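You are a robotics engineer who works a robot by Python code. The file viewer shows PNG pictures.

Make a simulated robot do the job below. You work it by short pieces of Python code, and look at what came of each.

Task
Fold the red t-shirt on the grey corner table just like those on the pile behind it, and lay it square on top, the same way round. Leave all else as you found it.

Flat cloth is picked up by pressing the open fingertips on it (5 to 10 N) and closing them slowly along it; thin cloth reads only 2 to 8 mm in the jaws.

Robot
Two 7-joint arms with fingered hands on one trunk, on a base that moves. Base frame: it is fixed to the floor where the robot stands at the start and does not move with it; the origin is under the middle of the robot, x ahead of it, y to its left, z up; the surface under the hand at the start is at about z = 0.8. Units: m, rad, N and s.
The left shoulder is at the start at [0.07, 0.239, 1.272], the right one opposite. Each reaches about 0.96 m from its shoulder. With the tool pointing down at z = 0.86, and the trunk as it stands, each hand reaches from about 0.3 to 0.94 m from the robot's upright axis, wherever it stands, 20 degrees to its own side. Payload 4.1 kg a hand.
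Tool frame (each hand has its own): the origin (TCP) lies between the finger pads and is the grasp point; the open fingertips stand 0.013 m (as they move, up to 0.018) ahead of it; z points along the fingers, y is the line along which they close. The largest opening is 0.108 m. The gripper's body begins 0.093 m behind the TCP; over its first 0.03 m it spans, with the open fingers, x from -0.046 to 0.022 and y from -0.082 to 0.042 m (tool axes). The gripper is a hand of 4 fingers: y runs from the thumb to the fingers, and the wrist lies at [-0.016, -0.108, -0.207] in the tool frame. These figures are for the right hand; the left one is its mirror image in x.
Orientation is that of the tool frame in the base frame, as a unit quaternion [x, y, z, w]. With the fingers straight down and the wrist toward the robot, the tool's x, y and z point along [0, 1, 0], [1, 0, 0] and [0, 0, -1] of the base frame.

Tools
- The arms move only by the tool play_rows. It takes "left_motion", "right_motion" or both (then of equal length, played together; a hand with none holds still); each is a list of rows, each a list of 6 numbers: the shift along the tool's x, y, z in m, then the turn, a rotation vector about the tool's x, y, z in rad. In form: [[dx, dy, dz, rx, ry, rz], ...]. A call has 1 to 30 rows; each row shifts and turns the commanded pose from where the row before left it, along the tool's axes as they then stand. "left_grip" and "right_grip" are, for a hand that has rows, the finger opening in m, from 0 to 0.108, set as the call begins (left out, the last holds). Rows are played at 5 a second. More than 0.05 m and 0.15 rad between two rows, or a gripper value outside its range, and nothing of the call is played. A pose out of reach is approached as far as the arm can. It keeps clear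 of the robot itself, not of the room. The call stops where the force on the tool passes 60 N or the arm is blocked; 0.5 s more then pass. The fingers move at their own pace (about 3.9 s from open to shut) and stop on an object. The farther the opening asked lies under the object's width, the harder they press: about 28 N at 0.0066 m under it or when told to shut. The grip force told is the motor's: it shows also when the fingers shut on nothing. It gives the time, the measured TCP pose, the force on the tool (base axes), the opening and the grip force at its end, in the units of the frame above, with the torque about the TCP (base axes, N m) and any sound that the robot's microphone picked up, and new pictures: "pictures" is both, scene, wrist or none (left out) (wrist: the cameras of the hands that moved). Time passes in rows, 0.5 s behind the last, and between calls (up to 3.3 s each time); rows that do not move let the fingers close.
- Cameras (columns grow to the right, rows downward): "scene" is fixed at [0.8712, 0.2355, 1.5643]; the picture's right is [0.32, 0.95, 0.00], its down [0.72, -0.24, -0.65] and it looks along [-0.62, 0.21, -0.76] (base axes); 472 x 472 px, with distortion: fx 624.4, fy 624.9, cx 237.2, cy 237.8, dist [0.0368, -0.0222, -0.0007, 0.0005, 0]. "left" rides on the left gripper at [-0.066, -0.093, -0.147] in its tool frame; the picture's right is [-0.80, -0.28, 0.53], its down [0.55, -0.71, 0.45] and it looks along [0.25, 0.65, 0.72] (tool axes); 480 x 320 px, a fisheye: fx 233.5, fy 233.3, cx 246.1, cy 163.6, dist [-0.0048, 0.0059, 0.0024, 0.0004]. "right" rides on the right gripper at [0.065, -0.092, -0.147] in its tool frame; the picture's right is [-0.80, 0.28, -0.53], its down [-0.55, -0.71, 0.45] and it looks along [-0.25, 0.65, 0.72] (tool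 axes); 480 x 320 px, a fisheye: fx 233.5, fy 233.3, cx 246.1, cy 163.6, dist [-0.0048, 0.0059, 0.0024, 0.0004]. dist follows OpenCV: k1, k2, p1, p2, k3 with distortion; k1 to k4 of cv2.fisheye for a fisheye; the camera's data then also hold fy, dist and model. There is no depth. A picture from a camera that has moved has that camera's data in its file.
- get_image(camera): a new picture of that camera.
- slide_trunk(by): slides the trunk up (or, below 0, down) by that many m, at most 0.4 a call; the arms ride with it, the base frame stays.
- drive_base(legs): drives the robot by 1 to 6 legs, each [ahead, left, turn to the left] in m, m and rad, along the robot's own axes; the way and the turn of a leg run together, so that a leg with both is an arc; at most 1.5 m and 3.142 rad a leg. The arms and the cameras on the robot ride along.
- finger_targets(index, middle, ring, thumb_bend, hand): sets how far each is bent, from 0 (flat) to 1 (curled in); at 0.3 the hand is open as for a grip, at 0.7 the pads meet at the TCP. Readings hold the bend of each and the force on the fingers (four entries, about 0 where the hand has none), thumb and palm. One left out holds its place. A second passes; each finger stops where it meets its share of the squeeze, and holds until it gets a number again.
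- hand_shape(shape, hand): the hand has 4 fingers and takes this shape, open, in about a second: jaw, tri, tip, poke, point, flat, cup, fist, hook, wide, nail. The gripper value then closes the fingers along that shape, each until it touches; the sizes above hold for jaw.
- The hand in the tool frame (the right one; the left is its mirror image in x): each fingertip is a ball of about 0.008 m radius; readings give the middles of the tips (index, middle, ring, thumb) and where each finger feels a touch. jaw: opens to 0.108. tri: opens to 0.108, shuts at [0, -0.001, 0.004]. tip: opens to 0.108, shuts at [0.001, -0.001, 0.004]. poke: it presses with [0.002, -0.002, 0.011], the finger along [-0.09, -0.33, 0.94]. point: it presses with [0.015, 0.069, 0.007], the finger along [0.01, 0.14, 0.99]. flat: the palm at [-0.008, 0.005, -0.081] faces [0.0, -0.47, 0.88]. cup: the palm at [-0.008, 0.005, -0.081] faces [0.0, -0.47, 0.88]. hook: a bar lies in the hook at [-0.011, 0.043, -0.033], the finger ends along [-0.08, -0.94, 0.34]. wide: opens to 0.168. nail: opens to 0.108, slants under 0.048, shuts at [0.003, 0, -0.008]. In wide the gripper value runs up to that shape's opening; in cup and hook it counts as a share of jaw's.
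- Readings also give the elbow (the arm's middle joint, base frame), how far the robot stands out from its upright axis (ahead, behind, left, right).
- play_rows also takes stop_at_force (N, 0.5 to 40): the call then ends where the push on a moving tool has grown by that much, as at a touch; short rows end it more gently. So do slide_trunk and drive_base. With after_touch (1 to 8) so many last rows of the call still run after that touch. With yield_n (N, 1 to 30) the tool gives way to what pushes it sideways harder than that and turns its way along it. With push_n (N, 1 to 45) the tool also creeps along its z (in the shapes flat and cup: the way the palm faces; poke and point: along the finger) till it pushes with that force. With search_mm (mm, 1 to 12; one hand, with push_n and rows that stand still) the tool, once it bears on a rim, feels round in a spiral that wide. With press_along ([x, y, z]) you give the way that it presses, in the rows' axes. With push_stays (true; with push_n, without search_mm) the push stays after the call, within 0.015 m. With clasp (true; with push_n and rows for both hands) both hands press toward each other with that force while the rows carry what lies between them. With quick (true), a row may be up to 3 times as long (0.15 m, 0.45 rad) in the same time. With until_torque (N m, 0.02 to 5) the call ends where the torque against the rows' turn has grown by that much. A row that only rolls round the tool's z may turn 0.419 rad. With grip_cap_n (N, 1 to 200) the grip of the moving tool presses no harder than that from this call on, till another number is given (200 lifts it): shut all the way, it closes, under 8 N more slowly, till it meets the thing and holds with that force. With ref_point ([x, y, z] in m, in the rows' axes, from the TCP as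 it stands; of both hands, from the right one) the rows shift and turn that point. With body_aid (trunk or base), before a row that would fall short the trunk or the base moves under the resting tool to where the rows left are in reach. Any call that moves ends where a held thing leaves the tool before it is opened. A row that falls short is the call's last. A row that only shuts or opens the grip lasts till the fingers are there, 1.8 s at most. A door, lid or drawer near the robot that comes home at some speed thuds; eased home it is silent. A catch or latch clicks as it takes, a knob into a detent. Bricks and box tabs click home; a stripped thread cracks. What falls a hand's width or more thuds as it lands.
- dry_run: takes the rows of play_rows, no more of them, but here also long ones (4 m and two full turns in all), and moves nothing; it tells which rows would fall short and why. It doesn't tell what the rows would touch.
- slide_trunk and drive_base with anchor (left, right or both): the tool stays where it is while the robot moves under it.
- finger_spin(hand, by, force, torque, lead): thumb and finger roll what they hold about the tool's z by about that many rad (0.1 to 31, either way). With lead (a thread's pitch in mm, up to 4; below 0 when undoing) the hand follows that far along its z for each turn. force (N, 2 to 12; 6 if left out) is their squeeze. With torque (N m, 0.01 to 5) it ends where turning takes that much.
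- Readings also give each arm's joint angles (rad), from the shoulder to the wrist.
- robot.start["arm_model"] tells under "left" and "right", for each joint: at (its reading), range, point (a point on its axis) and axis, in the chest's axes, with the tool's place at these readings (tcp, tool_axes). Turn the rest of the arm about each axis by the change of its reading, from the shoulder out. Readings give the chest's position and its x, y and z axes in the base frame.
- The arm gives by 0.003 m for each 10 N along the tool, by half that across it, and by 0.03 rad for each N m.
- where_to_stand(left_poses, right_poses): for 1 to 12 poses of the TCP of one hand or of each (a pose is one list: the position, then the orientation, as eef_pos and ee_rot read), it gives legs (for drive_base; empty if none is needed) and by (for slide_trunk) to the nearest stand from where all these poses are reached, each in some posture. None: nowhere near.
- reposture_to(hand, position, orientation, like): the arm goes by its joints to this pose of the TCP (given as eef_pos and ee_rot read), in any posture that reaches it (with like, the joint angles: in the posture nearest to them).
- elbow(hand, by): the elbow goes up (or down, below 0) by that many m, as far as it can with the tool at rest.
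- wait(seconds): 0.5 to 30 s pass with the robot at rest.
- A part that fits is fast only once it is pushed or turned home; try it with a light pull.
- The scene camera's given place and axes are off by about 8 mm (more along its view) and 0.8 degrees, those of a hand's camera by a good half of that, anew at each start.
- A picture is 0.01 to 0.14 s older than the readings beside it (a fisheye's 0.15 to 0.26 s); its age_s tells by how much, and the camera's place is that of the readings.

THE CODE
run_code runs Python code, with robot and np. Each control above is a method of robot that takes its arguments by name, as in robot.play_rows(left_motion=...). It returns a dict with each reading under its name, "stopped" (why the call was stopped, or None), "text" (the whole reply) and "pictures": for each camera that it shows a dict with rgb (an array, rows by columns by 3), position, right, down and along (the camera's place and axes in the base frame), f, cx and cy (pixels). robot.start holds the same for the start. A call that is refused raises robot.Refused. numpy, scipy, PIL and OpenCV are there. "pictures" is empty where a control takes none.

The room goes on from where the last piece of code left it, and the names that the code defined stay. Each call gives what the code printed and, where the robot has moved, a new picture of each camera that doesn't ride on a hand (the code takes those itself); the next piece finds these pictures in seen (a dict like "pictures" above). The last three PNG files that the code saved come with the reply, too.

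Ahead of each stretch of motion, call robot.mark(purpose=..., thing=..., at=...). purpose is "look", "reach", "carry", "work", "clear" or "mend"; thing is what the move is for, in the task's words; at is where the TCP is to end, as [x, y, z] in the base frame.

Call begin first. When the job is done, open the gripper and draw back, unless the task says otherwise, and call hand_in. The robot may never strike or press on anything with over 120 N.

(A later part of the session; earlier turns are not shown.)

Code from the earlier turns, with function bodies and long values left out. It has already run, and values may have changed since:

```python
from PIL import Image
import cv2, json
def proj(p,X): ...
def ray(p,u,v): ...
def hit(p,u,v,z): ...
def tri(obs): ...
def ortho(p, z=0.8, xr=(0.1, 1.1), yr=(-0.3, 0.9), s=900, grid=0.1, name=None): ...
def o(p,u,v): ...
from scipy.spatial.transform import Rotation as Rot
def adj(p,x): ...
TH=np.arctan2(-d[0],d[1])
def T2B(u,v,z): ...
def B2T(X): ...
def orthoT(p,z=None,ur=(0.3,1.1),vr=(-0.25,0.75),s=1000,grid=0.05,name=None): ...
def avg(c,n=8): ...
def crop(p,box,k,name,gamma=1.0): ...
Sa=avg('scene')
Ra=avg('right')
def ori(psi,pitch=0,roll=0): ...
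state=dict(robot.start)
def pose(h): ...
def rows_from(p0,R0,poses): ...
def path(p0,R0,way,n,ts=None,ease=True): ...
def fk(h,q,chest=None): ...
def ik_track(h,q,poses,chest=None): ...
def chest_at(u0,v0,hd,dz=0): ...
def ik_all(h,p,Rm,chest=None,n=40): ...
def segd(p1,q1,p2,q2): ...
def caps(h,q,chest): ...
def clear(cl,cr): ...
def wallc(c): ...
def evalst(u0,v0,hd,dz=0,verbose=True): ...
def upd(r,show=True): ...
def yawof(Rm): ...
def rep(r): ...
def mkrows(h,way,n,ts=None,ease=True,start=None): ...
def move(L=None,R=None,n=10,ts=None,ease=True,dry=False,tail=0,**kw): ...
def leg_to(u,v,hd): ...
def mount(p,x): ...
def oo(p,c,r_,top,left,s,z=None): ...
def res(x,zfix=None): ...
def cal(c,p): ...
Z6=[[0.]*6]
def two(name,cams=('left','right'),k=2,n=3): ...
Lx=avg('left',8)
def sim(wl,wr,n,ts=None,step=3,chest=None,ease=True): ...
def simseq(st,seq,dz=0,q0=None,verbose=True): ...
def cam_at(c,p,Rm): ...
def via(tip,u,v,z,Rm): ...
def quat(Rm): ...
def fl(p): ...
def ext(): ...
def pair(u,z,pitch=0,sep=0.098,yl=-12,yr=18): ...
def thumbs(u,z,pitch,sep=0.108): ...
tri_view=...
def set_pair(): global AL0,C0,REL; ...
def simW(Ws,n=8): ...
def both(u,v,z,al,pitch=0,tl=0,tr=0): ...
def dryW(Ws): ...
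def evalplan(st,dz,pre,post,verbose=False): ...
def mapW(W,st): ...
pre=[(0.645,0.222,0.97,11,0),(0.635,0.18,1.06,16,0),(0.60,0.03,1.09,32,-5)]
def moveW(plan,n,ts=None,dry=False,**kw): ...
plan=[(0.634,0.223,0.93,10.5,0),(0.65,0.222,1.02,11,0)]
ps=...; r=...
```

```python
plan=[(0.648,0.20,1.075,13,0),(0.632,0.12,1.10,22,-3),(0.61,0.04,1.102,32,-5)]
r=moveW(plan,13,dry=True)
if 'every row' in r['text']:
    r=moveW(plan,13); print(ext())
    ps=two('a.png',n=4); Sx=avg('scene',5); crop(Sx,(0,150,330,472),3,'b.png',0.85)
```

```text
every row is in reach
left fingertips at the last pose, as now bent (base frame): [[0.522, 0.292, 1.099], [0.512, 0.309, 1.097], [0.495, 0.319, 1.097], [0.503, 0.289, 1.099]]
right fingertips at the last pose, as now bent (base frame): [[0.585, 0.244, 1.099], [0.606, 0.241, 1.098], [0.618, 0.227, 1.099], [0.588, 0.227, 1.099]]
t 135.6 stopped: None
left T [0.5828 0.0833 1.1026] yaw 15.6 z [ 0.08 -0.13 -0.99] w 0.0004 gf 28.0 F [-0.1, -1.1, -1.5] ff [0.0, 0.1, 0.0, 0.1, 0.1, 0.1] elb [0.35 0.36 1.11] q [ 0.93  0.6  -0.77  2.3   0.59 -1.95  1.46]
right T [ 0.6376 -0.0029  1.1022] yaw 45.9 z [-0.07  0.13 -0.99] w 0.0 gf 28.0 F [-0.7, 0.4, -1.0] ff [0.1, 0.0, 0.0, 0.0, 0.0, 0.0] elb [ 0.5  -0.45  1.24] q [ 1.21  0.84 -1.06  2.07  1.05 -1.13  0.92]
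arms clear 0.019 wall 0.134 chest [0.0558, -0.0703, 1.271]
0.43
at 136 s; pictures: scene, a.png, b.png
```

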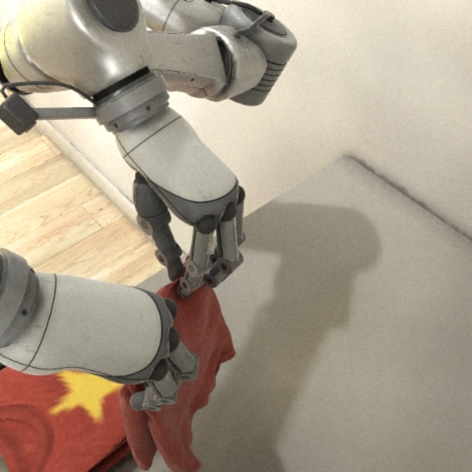

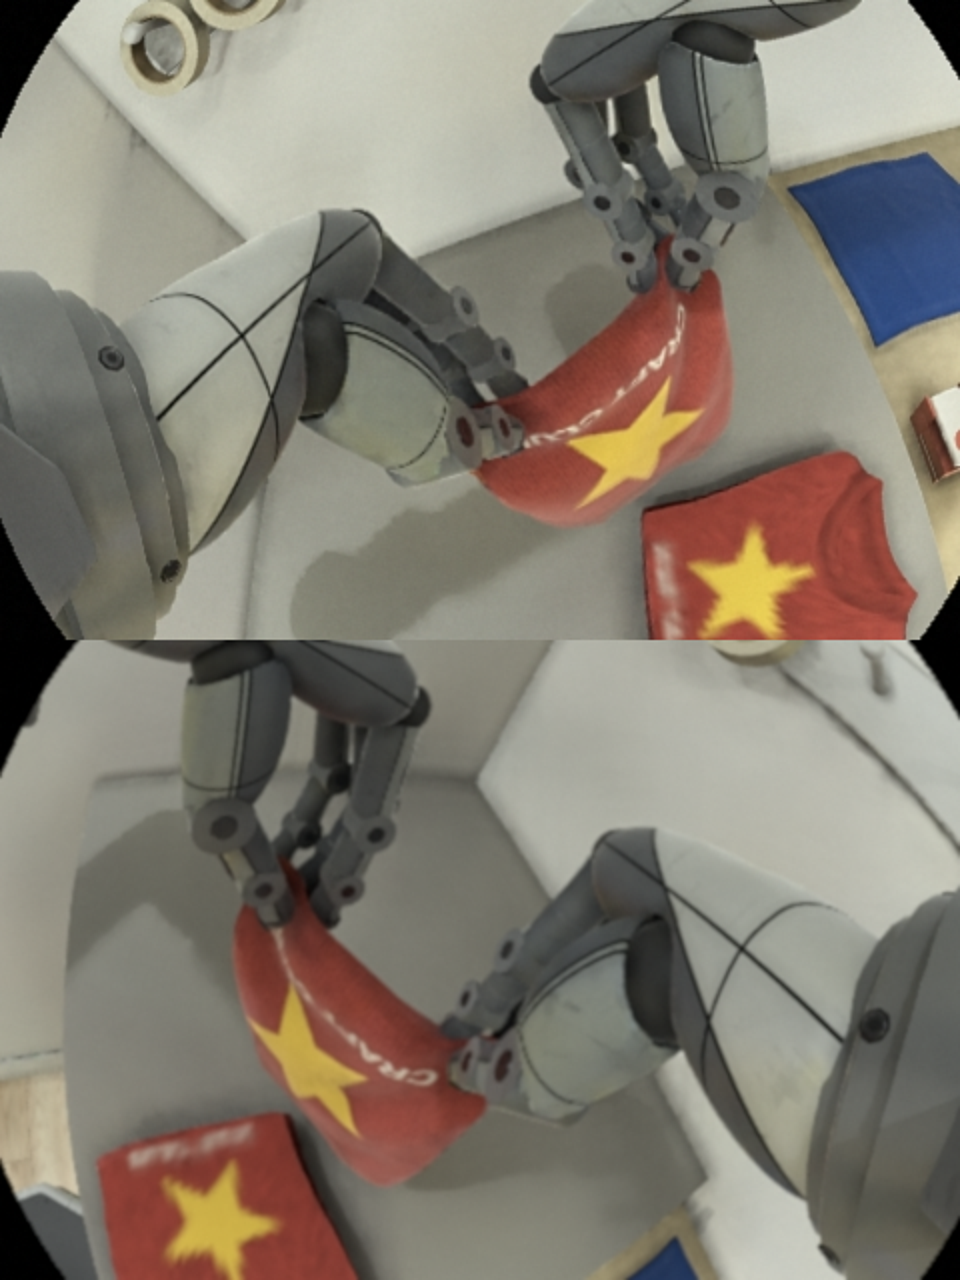

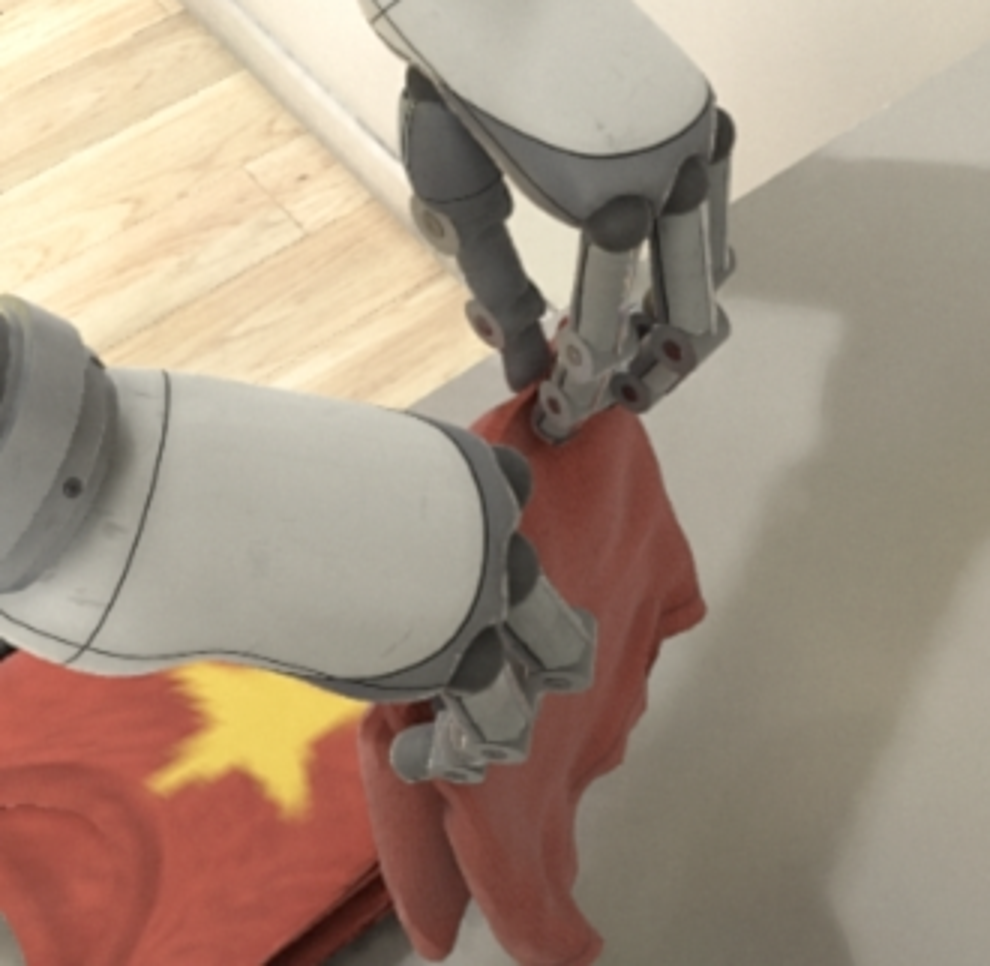

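```python
lg=leg_to(-0.03,-0.31,44); print(lg)
r=upd(robot.drive_base(legs=[lg],anchor='both'))
print(np.round(B2T([*state['robot x, y, heading'][:2],0]),3),np.degrees(state['robot x, y, heading'][2]-TH),state['stands out'])
print(r['text'][:200])
plan=[(0.575,-0.07,1.103,55,-10),(0.525,-0.155,1.098,80,-15),(0.503,-0.172,1.075,90,-18)]
r=moveW(plan,15,dry=True)
Ws=[both(*p) for p in plan+[(0.502,-0.11,1.055,90,-24),(0.502,-0.02,0.985,90,-33),(0.502,0.045,0.925,90,-40)]]
print(dryW(Ws)); simW(Ws)
ps=two('a.png',n=3)
```

```text
[-0.14705634083753666, -0.1771249240340502, 0.6035138121415567]
t 142.1 stopped: None
left T [0.5878 0.0809 1.1016] yaw 15.6 z [ 0.08 -0.13 -0.99] w 0.0004 gf 28.2 F [0.3, -3.0, -1.2] ff [0.0, 0.0, 0.1, 0.0, 0.0, 0.0] elb [0.15 0.17 1.18] q [ 1.26  0.26 -0.88  1.48  0.79 -1.33  0.84]
right T [ 0.6421 -0.0059  1.1017] yaw 45.9 z [-0.07  0.13 -0.99] w 0.0 gf 27.8 F [-0.2, -0.1, -1.8] ff [0.0, 0.0, 0.1, 0.0, 0.0, 0.0] elb [ 0.58 -0.46  1.25] q [ 1.05  1.17 -0.97  2.01  0.96 -1.16  1.16]
arms clear 0.020 wall 0.319 chest [0.0922, -0.291, 1.2726]
[-0.03  -0.305  0.   ] 43.91326495331313 [0.77, 0.29, 0.31, 0.61]
clock: 142.1
left_eef_pos: [0.5151, 0.2945, 1.1016]
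left_ee_rot: [0.44, 0.895, -0.014, 0.072]
left_contact_force: [0.3, -3.0, -1.2]
left_torque: [0.36, -0.04, 0.24]
left_width: 0.0004
left_finger_forc
every row is in reach
left fingertips at the last pose, as now bent (base frame): [[0.493, 0.018, 1.071], [0.472, 0.018, 1.067], [0.455, 0.01, 1.068], [0.484, 0.001, 1.074]]
right fingertips at the last pose, as now bent (base frame): [[0.566, 0.045, 1.071], [0.579, 0.06, 1.069], [0.599, 0.063, 1.07], [0.581, 0.039, 1.074]]
['every row is in reach']
L [0.18 0.12 1.15] [ 0.42 -0.06  1.31] [ 1.2  0.1 -0.9  1.7  0.6 -1.8  1.5] 0.0 R [ 0.56 -0.55  1.29] [ 1.   1.4 -0.9  2.1  1.4 -1.   0.6] 0.0 arm 0.046
L [0.22 0.09 1.22] [ 0.39 -0.19  1.31] [ 1.5  0.  -1.2  1.9  0.9 -2.   2.3] 0.0 R [ 0.55 -0.58  1.31] [ 1.   1.5 -0.8  2.1  1.9 -1.1 -0. ] 0.0 arm 0.038
L [0.23 0.08 1.23] [ 0.38 -0.22  1.29] [ 1.5  0.  -1.2  1.9  1.  -2.   2.7] 0.0 R [ 0.56 -0.56  1.3 ] [ 1.   1.5 -0.9  2.1  1.9 -1.1 -0.1] 0.0 arm 0.04
L [0.19 0.14 1.21] [ 0.38 -0.14  1.27] [ 1.4  0.2 -1.2  2.   1.  -1.9  2.6] 0.0 R [ 0.58 -0.48  1.27] [ 1.1  1.2 -1.   2.   1.8 -1.3 -0. ] 0.0 arm 0.038
L [0.11 0.2  1.16] [ 0.38 -0.01  1.21] [ 1.2  0.4 -1.2  1.9  0.9 -1.6  2.4] 0.0 R [ 0.58 -0.36  1.23] [ 1.2  0.9 -1.1  1.6  1.7 -1.4 -0. ] 0.0 arm 0.038
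L [0.06 0.22 1.13] [0.38 0.08 1.14] [ 1.1  0.5 -1.2  1.8  1.  -1.4  2.2] 0.0 R [ 0.54 -0.26  1.2 ] [ 1.2  0.6 -1.2  1.2  1.6 -1.4 -0.1] 0.0 arm 0.036
at 143 s; pictures: scene, a.png
```

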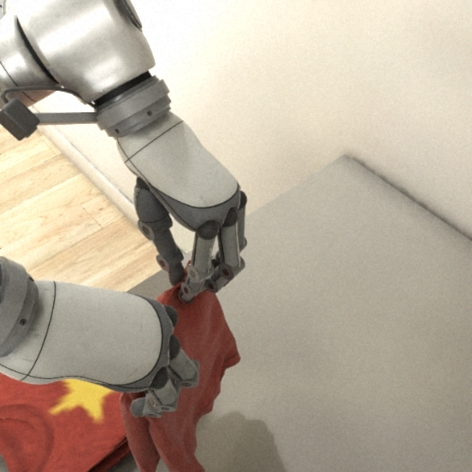

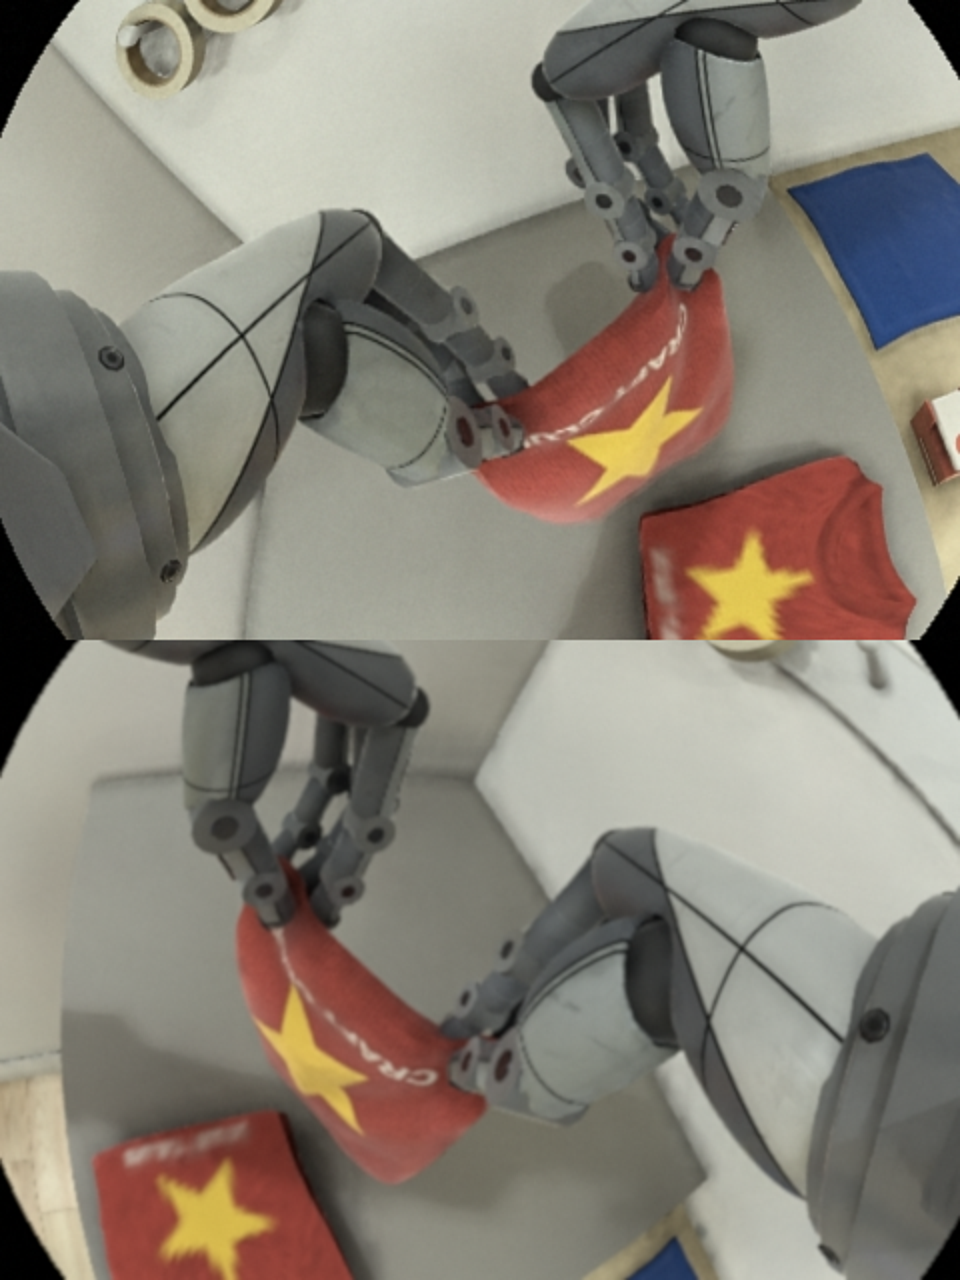

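```python
pl,pr=cal('left',ps['left']),cal('right',ps['right'])
(a,_),(b,_)=pose('left'),pose('right'); Cn=(a+b)/2; d=B2T(a-b); aln=np.degrees(np.arctan2(-d[0],d[1])); Fn=ori(aln)
for A_,B_ in [((669,379),(367,438)),((569,442),(293,346)),((703,410),(358,496)),((580,505),(257,378))]:
    X,e=tri([o(pl,*A_),o(pr,*B_)]); print(np.round(Fn.T@(X-Cn),4),e)
a=orthoT(pl,z=0.896,ur=(0.38,0.63),vr=(-0.18,0.1),s=2000,grid=0.02)
b=orthoT(pr,z=0.896,ur=(0.38,0.63),vr=(-0.18,0.1),s=2000,grid=0.02)
Image.fromarray(np.concatenate([a,b],1)).save('b.png')
```

```text
[-0.0205 -0.0253  0.0369] [array([-0., -0.]), array([0., 0.])]
[ 0.0319 -0.0162  0.0336] [array([0.1, 0.1]), array([ 0.1, -0.2])]
[-0.0322 -0.0339  0.0799] [array([0.5, 0.4]), array([ 0.4, -0.6])]
[ 0.0487 -0.0241  0.0792] [array([-0.7, -0.9]), array([-0.7,  0.8])]
at 143 s; pictures: b.png
```

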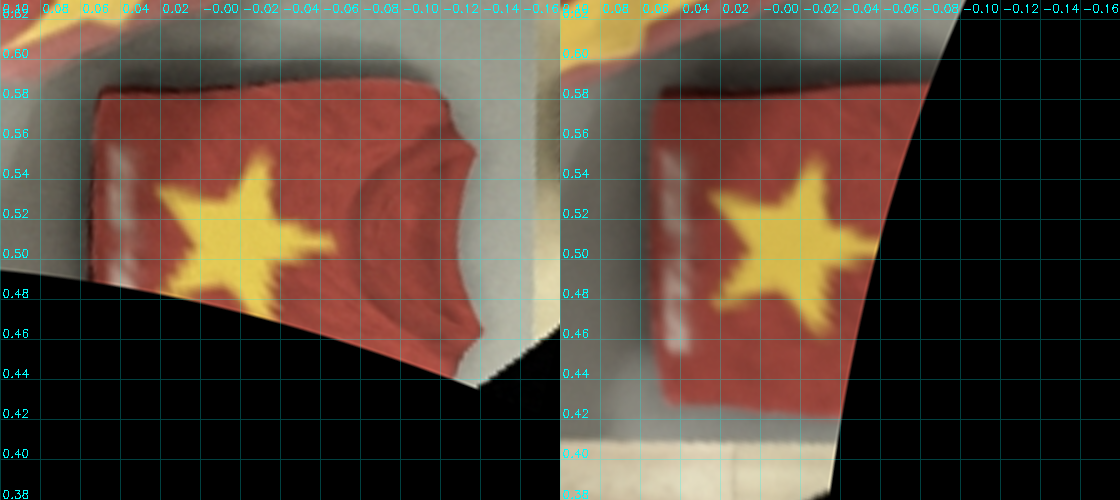

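```python
plan=[(0.578,-0.07,1.104,55,-10),(0.53,-0.155,1.10,80,-15),(0.511,-0.176,1.074,90,-18)]
r=moveW(plan,16,dry=True)
if 'every row' in r['text']:
    robot.mark(purpose='carry',thing='red t-shirt',at=fl(T2B(0.511,0.045,0.925)))
    r=moveW(plan,16)
    ps=two('a.png',n=3)
```

```text
every row is in reach
left fingertips at the last pose, as now bent (base frame): [[0.502, 0.017, 1.07], [0.481, 0.018, 1.066], [0.463, 0.009, 1.067], [0.493, 0.0, 1.073]]
right fingertips at the last pose, as now bent (base frame): [[0.575, 0.044, 1.07], [0.588, 0.06, 1.067], [0.608, 0.062, 1.069], [0.59, 0.038, 1.073]]
t 147.4 stopped: None
left T [ 0.4586 -0.1747  1.0739] yaw 75.9 z [ 0.14 -0.23 -0.96] w 0.0 gf 27.6 F [1.3, 0.0, -0.5] ff [0.1, 0.0, 0.0, 0.1, 0.0, 0.0] elb [0.23 0.08 1.32] q [ 1.71  0.07 -1.39  1.9   1.22 -1.76  2.75]
right T [ 0.5613 -0.1754  1.0737] yaw 101.7 z [-0.15 -0.21 -0.97] w 0.0 gf 27.9 F [-0.6, 0.2, -0.5] ff [0.0, 0.0, 0.0, 0.0, 0.0, 0.0] elb [ 0.55 -0.57  1.31] q [ 0.95  1.47 -0.85  2.1   1.9  -1.14 -0.17]
arms clear 0.020 wall 0.413 chest [0.0927, -0.2927, 1.2746]
at 148 s; pictures: scene, a.png
```

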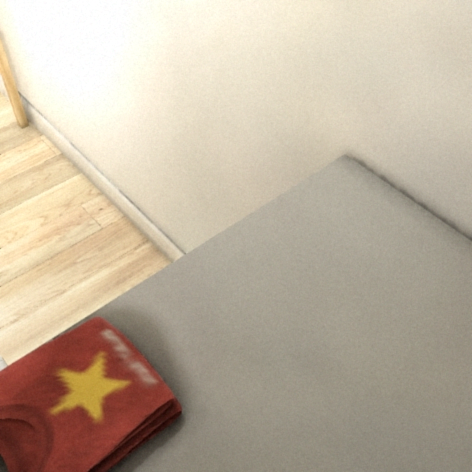

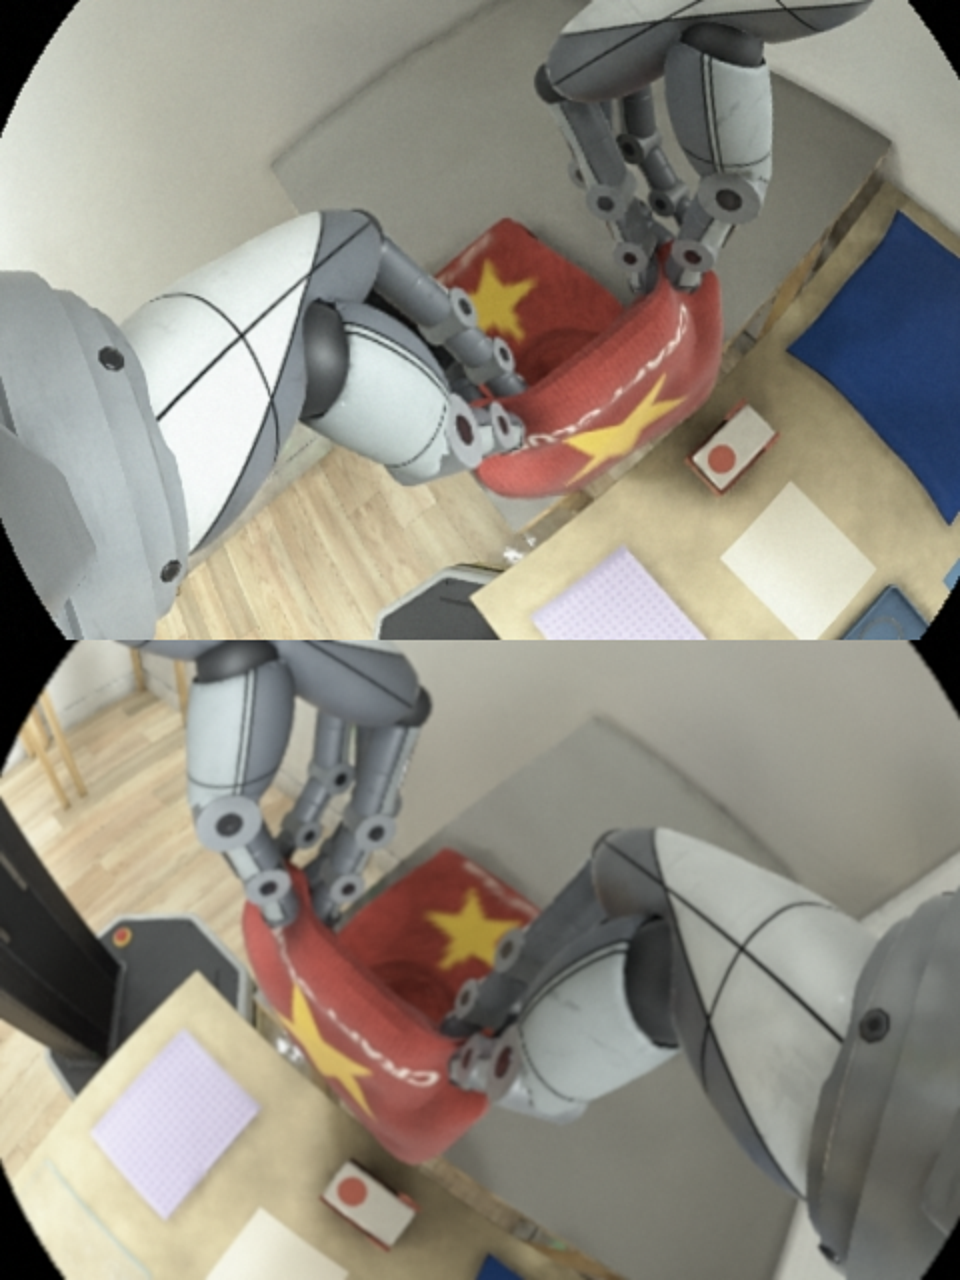

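```python
plan=[(0.511,-0.115,1.066,90,-22),(0.511,-0.055,1.028,90,-28),(0.511,-0.015,0.988,90,-33)]
r=moveW(plan,13,dry=True)
if 'every row' in r['text']:
    r=moveW(plan,13)
    ps=two('a.png',n=3); Sx=avg('scene',5); crop(Sx,(0,220,250,472),3.6,'b.png',0.85)
```

```text
every row is in reach
left fingertips at the last pose, as now bent (base frame): [[0.442, 0.166, 0.983], [0.424, 0.165, 0.977], [0.405, 0.154, 0.979], [0.434, 0.149, 0.989]]
right fingertips at the last pose, as now bent (base frame): [[0.516, 0.193, 0.983], [0.531, 0.206, 0.98], [0.549, 0.21, 0.981], [0.531, 0.188, 0.989]]
t 150.8 stopped: None
left T [ 0.4592 -0.0147  0.9885] yaw 80.1 z [ 0.16 -0.47 -0.87] w 0.0 gf 27.8 F [1.6, -2.0, 0.0] ff [0.0, 0.0, 0.0, 0.0, 0.0, 0.0] elb [0.12 0.22 1.25] q [ 1.44  0.45 -1.47  1.93  1.08 -1.38  2.49]
right T [ 0.5621 -0.0147  0.9877] yaw 98.7 z [-0.15 -0.46 -0.88] w 0.0 gf 27.7 F [-0.8, -0.5, -1.7] ff [0.0, 0.0, 0.0, 0.1, 0.0, 0.1] elb [ 0.57 -0.36  1.23] q [ 1.17  0.89 -1.09  1.62  1.67 -1.39 -0.03]
arms clear 0.019 wall 0.275 chest [0.0916, -0.2906, 1.2725]
at 151 s; pictures: scene, a.png, b.png
```

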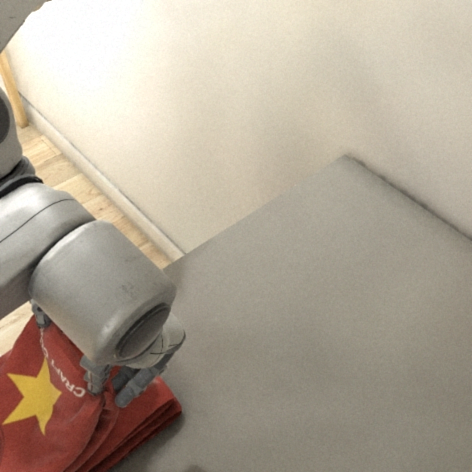

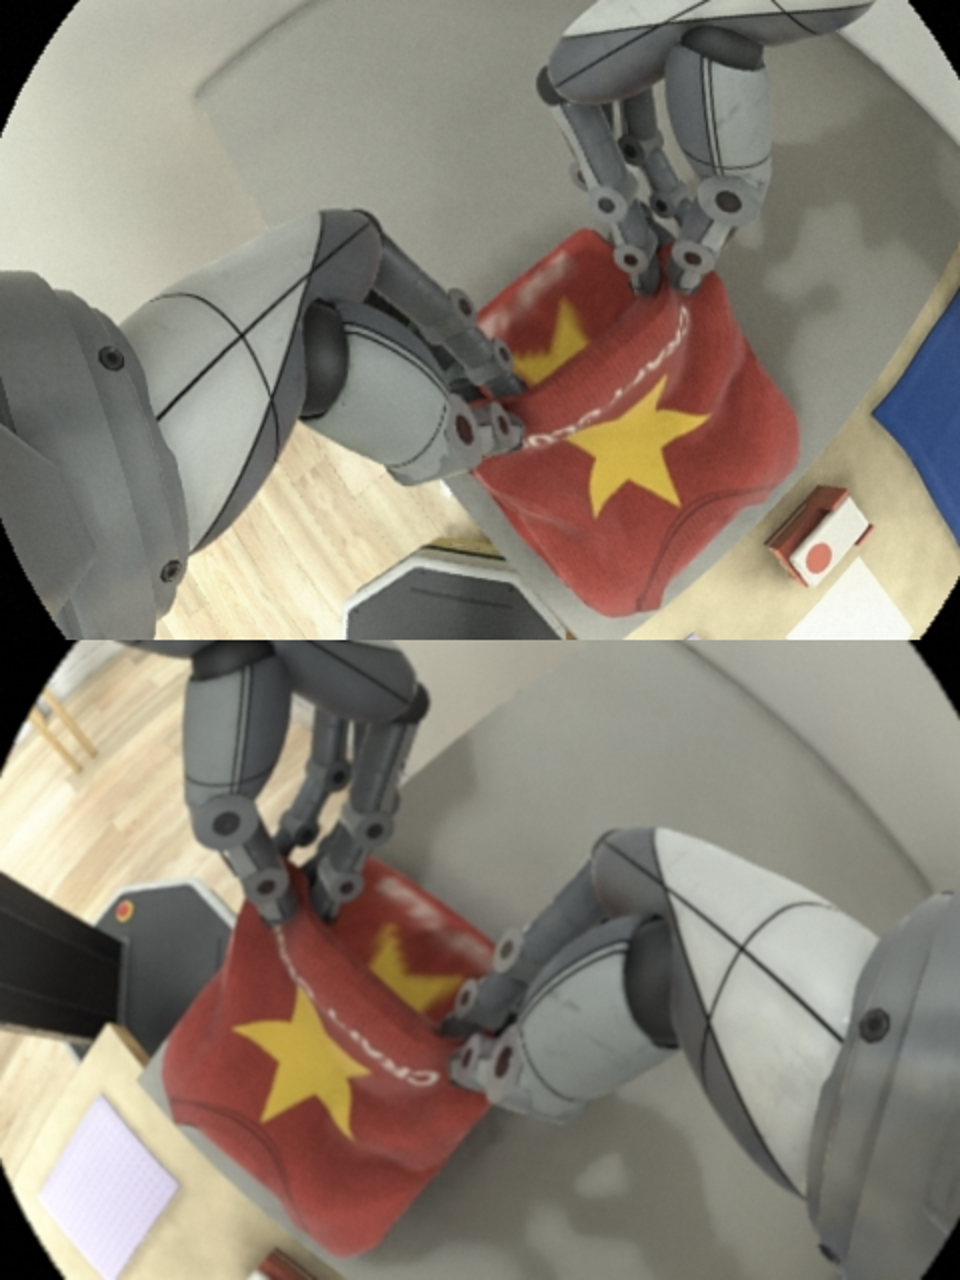

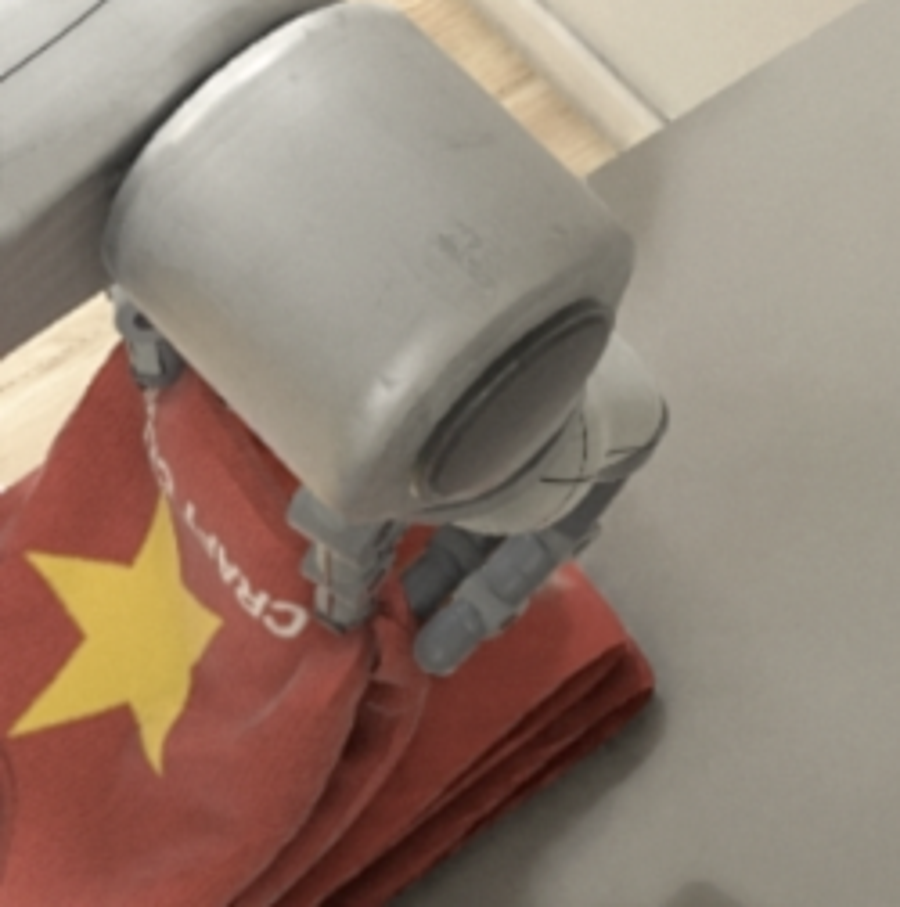

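```python
plan=[(0.511,0.018,0.962,90,-37),(0.511,0.042,0.936,90,-40)]
r=moveW(plan,8,dry=True)
if 'every row' in r['text']:
    r=moveW(plan,8)
    ps=two('a.png',n=4); Sx=avg('scene',5); crop(Sx,(0,220,250,472),3.6,'b.png',0.85)
    tri_view('c.png',z=0.918,ur=(0.38,0.64),vr=(-0.19,0.10),s=1800)
```

```text
every row is in reach
left fingertips at the last pose, as now bent (base frame): [[0.422, 0.217, 0.931], [0.404, 0.215, 0.924], [0.385, 0.207, 0.927], [0.414, 0.202, 0.938]]
right fingertips at the last pose, as now bent (base frame): [[0.495, 0.245, 0.931], [0.51, 0.258, 0.927], [0.528, 0.261, 0.929], [0.51, 0.241, 0.938]]
t 153.4 stopped: None
left T [0.4596 0.0418 0.9358] yaw 81.1 z [ 0.14 -0.57 -0.81] w 0.0 gf 28.0 F [2.0, -2.3, -0.6] ff [0.0, 0.0, 0.1, 0.1, 0.0, 0.1] elb [0.09 0.24 1.21] q [ 1.31  0.52 -1.46  1.81  1.09 -1.21  2.29]
right T [0.5621 0.0423 0.9366] yaw 96.8 z [-0.15 -0.56 -0.81] w 0.0 gf 27.9 F [-0.1, 0.3, -0.8] ff [0.2, 0.1, 0.1, 0.1, 0.0, 0.1] elb [ 0.54 -0.26  1.21] q [ 1.23  0.63 -1.17  1.25  1.63 -1.45 -0.11]
arms clear 0.018 wall 0.253 chest [0.091, -0.29, 1.2725]
at 157 s; pictures: scene, a.png, b.png, c.png
```

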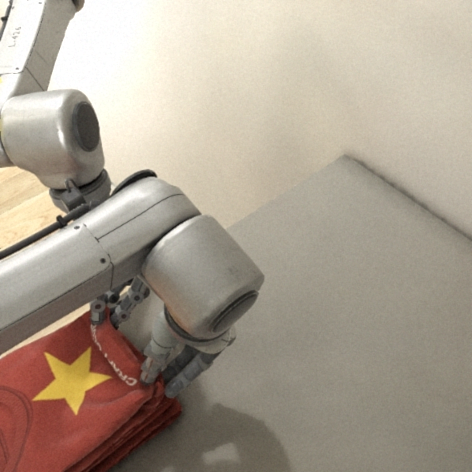

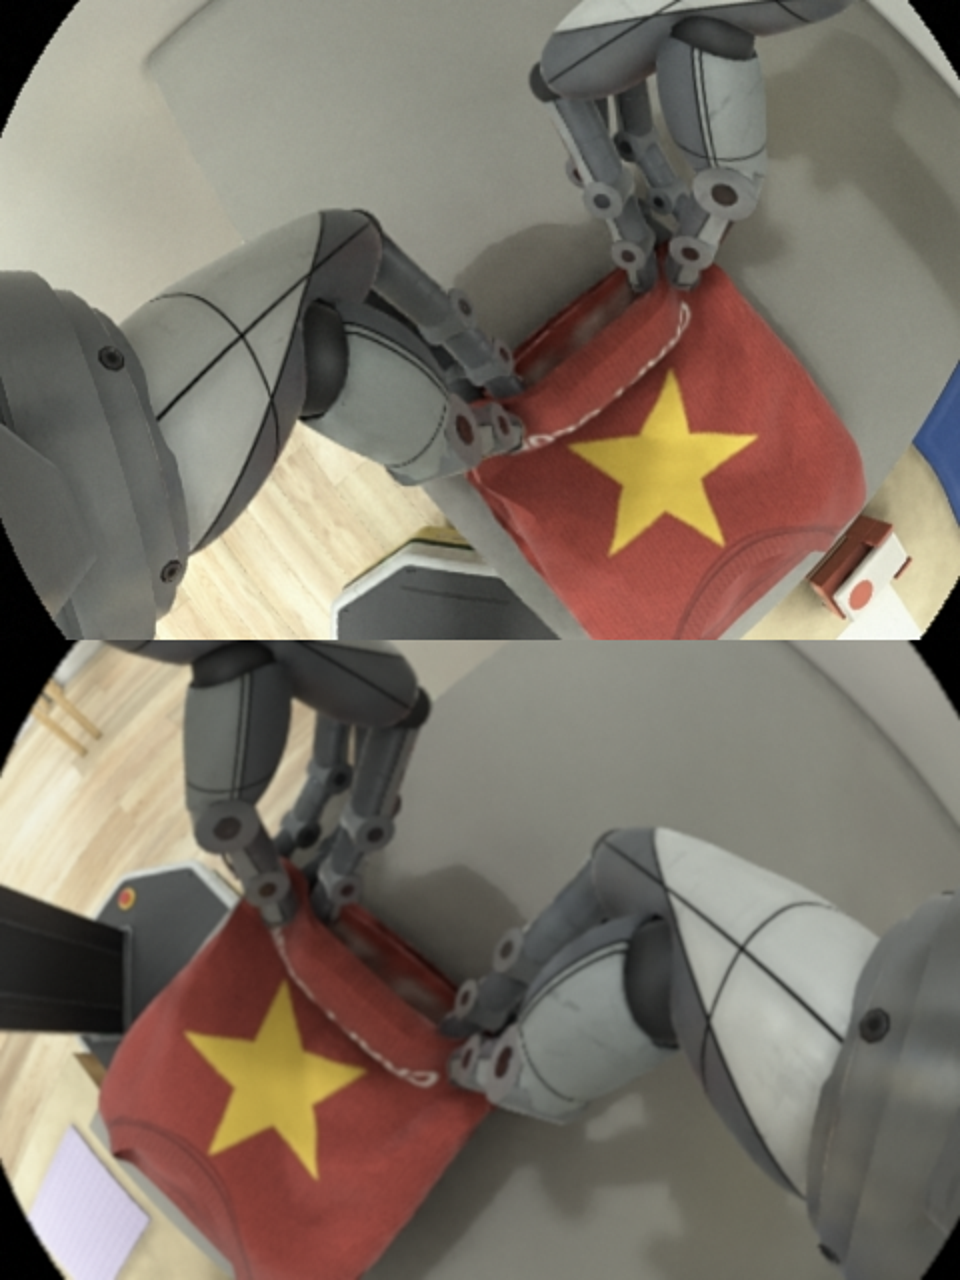

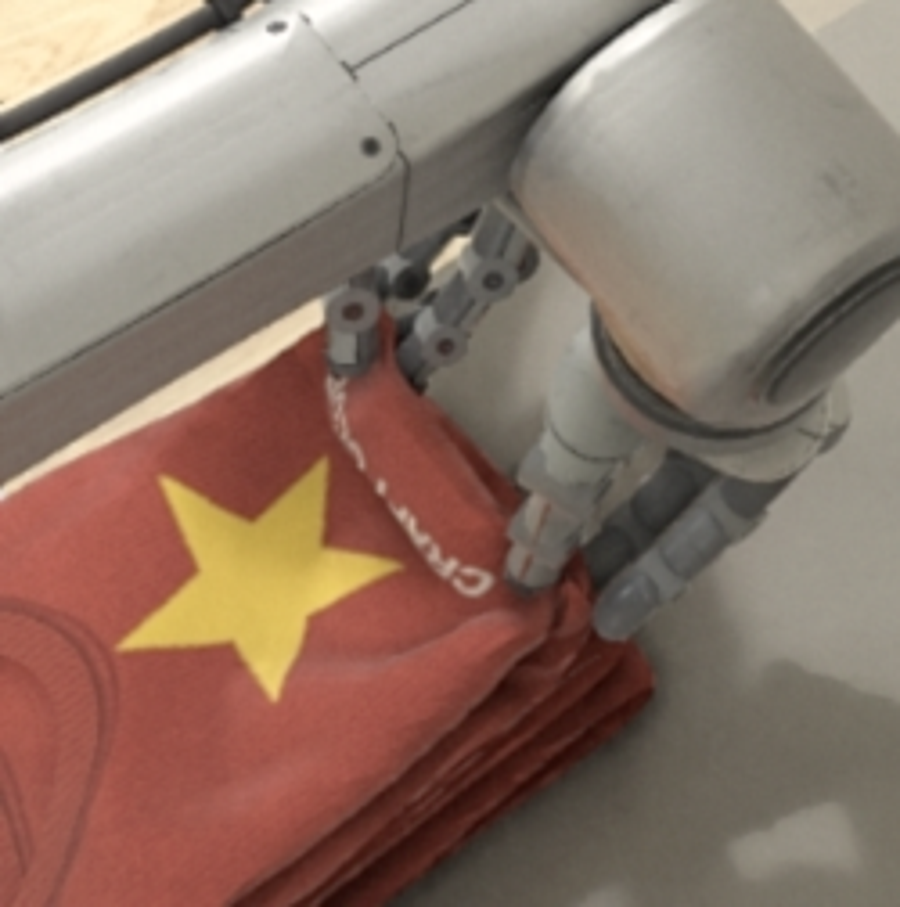

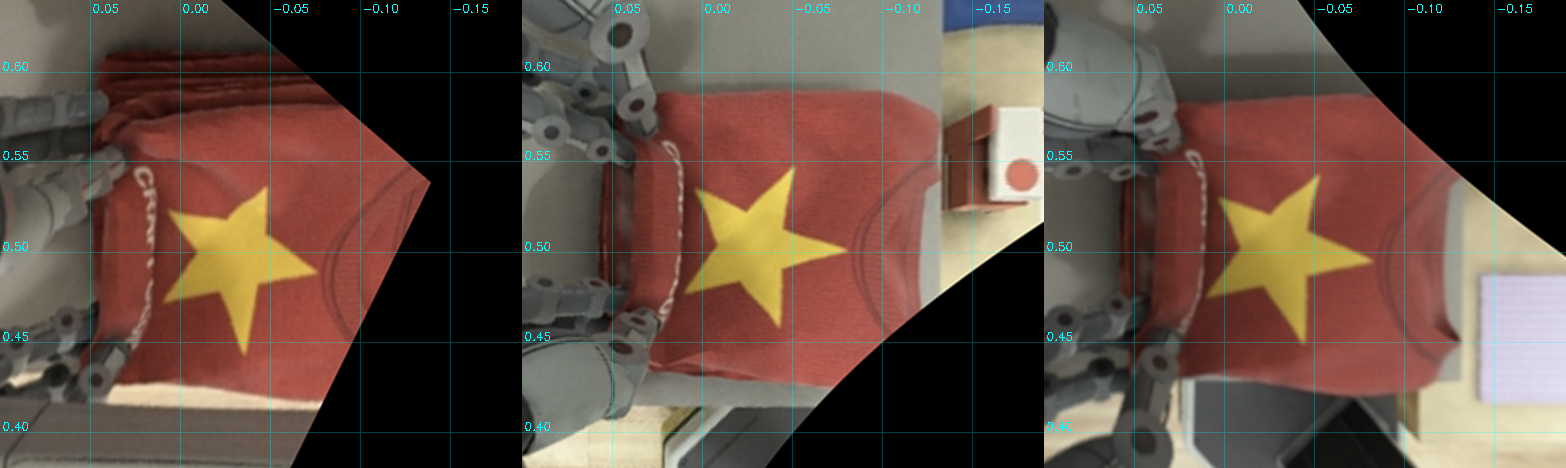

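```python
def star_tips(p):
    rgb=cv2.resize(p['rgb'],None,fx=4,fy=4,interpolation=cv2.INTER_CUBIC).astype(float)
    m=((rgb[...,1]-rgb[...,2]>35)&(rgb[...,1]>0.62*rgb[...,0])&(rgb[...,2]<0.6*rgb[...,0])).astype(np.uint8)
    n,lab,st_,cen=cv2.connectedComponentsWithStats(m)
    X=proj(p,T2B(0.502,-0.025,0.92)[None])[0]*4
    k=min([i for i in range(1,n) if st_[i,4]>1500],key=lambda i:np.linalg.norm(cen[i]-X))
    c=max(cv2.findContours((lab==k).astype(np.uint8),cv2.RETR_EXTERNAL,cv2.CHAIN_APPROX_NONE)[0],key=len)[:,0]
    h=cv2.convexHull(c)
    for eps in np.arange(3,40,1.):
        ap=cv2.approxPolyDP(h,eps,True)[:,0]
        if len(ap)<=5: break
    px=(ap+0.5)/4-0.5
    w=np.array([B2T(hit(p,a,b,0.92)) for a,b in px]); ang=np.arctan2(w[:,0]-w[:,0].mean(),-(w[:,1]-w[:,1].mean()))
    return px[np.argsort((ang+0.6)%(2*np.pi))]
def star3d(cams):
    T=[star_tips(p) for p in cams]; out=[]
    for i in range(5):
        X,e=tri([(p,*t[i]) for p,t in zip(cams,T)]); out.append(B2T(X))
    out=np.array(out); c=out.mean(0)
    zc=(-(out[:,1]-c[1])+1j*(out[:,0]-c[0]))*np.exp(-1j*np.radians(72)*np.arange(5))
    print(np.round(out,4)); print('centre',np.round(c,4),'turn (+: tip toward +u) %.1f'%np.degrees(np.angle(zc.sum())))
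    return out
_=star3d([cal('left',ps['left']),cal('right',ps['right']),cal('scene',Sx)])
print('pile'); _=star3d([cal('left',Lx),cal('right',Ra),cal('scene',Sa)])
```

```text
[[ 0.4984 -0.0747  0.9309]
 [ 0.5429 -0.0478  0.9286]
 [ 0.5303  0.0045  0.932 ]
 [ 0.4773  0.0087  0.923 ]
 [ 0.4593 -0.0366  0.9381]]
centre [ 0.5016 -0.0292  0.9305] turn (+: tip toward +u) -5.2
pile
[[ 0.5047 -0.0648  0.8987]
 [ 0.5479 -0.0303  0.8974]
 [ 0.5321  0.0232  0.8986]
 [ 0.477   0.0216  0.8967]
 [ 0.4622 -0.032   0.8952]]
centre [ 0.5048 -0.0165  0.8973] turn (+: tip toward +u) 0.7
at 157 s; pictures: none, as the robot has not moved
```

```python
plan=[(0.512,0.063,0.929,93,-44)]
r=moveW(plan,5,dry=True)
if 'every row' in r['text']:
    r=moveW(plan,5)
    ps=two('a.png',n=4); Sx=avg('scene',5); crop(Sx,(0,220,250,472),3.6,'b.png',0.85)
    tri_view('c.png',z=0.918,ur=(0.38,0.64),vr=(-0.19,0.10),s=1800)
    _=star3d([cal('left',ps['left']),cal('right',ps['right']),cal('scene',Sx)])
```

```text
every row is in reach
left fingertips at the last pose, as now bent (base frame): [[0.416, 0.235, 0.924], [0.398, 0.232, 0.917], [0.38, 0.222, 0.92], [0.408, 0.22, 0.932]]
right fingertips at the last pose, as now bent (base frame): [[0.487, 0.266, 0.924], [0.502, 0.279, 0.919], [0.52, 0.284, 0.921], [0.502, 0.263, 0.931]]
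t 159.0 stopped: None
left T [0.4609 0.0611 0.9294] yaw 85.7 z [ 0.19 -0.62 -0.76] w 0.0 gf 27.7 F [2.2, -3.0, -1.3] ff [0.0, 0.1, 0.0, 0.1, 0.0, 0.1] elb [0.07 0.24 1.21] q [ 1.28  0.56 -1.45  1.78  1.13 -1.14  2.28]
right T [0.5628 0.0653 0.9281] yaw 98.6 z [-0.12 -0.62 -0.78] w 0.0 gf 28.2 F [-0.6, -0.5, -0.3] ff [0.1, 0.0, 0.1, 0.0, 0.0, 0.1] elb [ 0.52 -0.21  1.2 ] q [ 1.28  0.49 -1.19  1.01  1.64 -1.52 -0.23]
arms clear 0.020 wall 0.245 chest [0.0909, -0.2899, 1.2727]
[[ 0.5019 -0.0558  0.9279]
 [ 0.5464 -0.0267  0.9289]
 [ 0.5331  0.0254  0.9289]
 [ 0.4789  0.0261  0.9198]
 [ 0.4614 -0.0179  0.9356]]
centre [ 0.5043 -0.0098  0.9282] turn (+: tip toward +u) -3.7
at 162 s; pictures: scene, a.png, b.png, c.png
```

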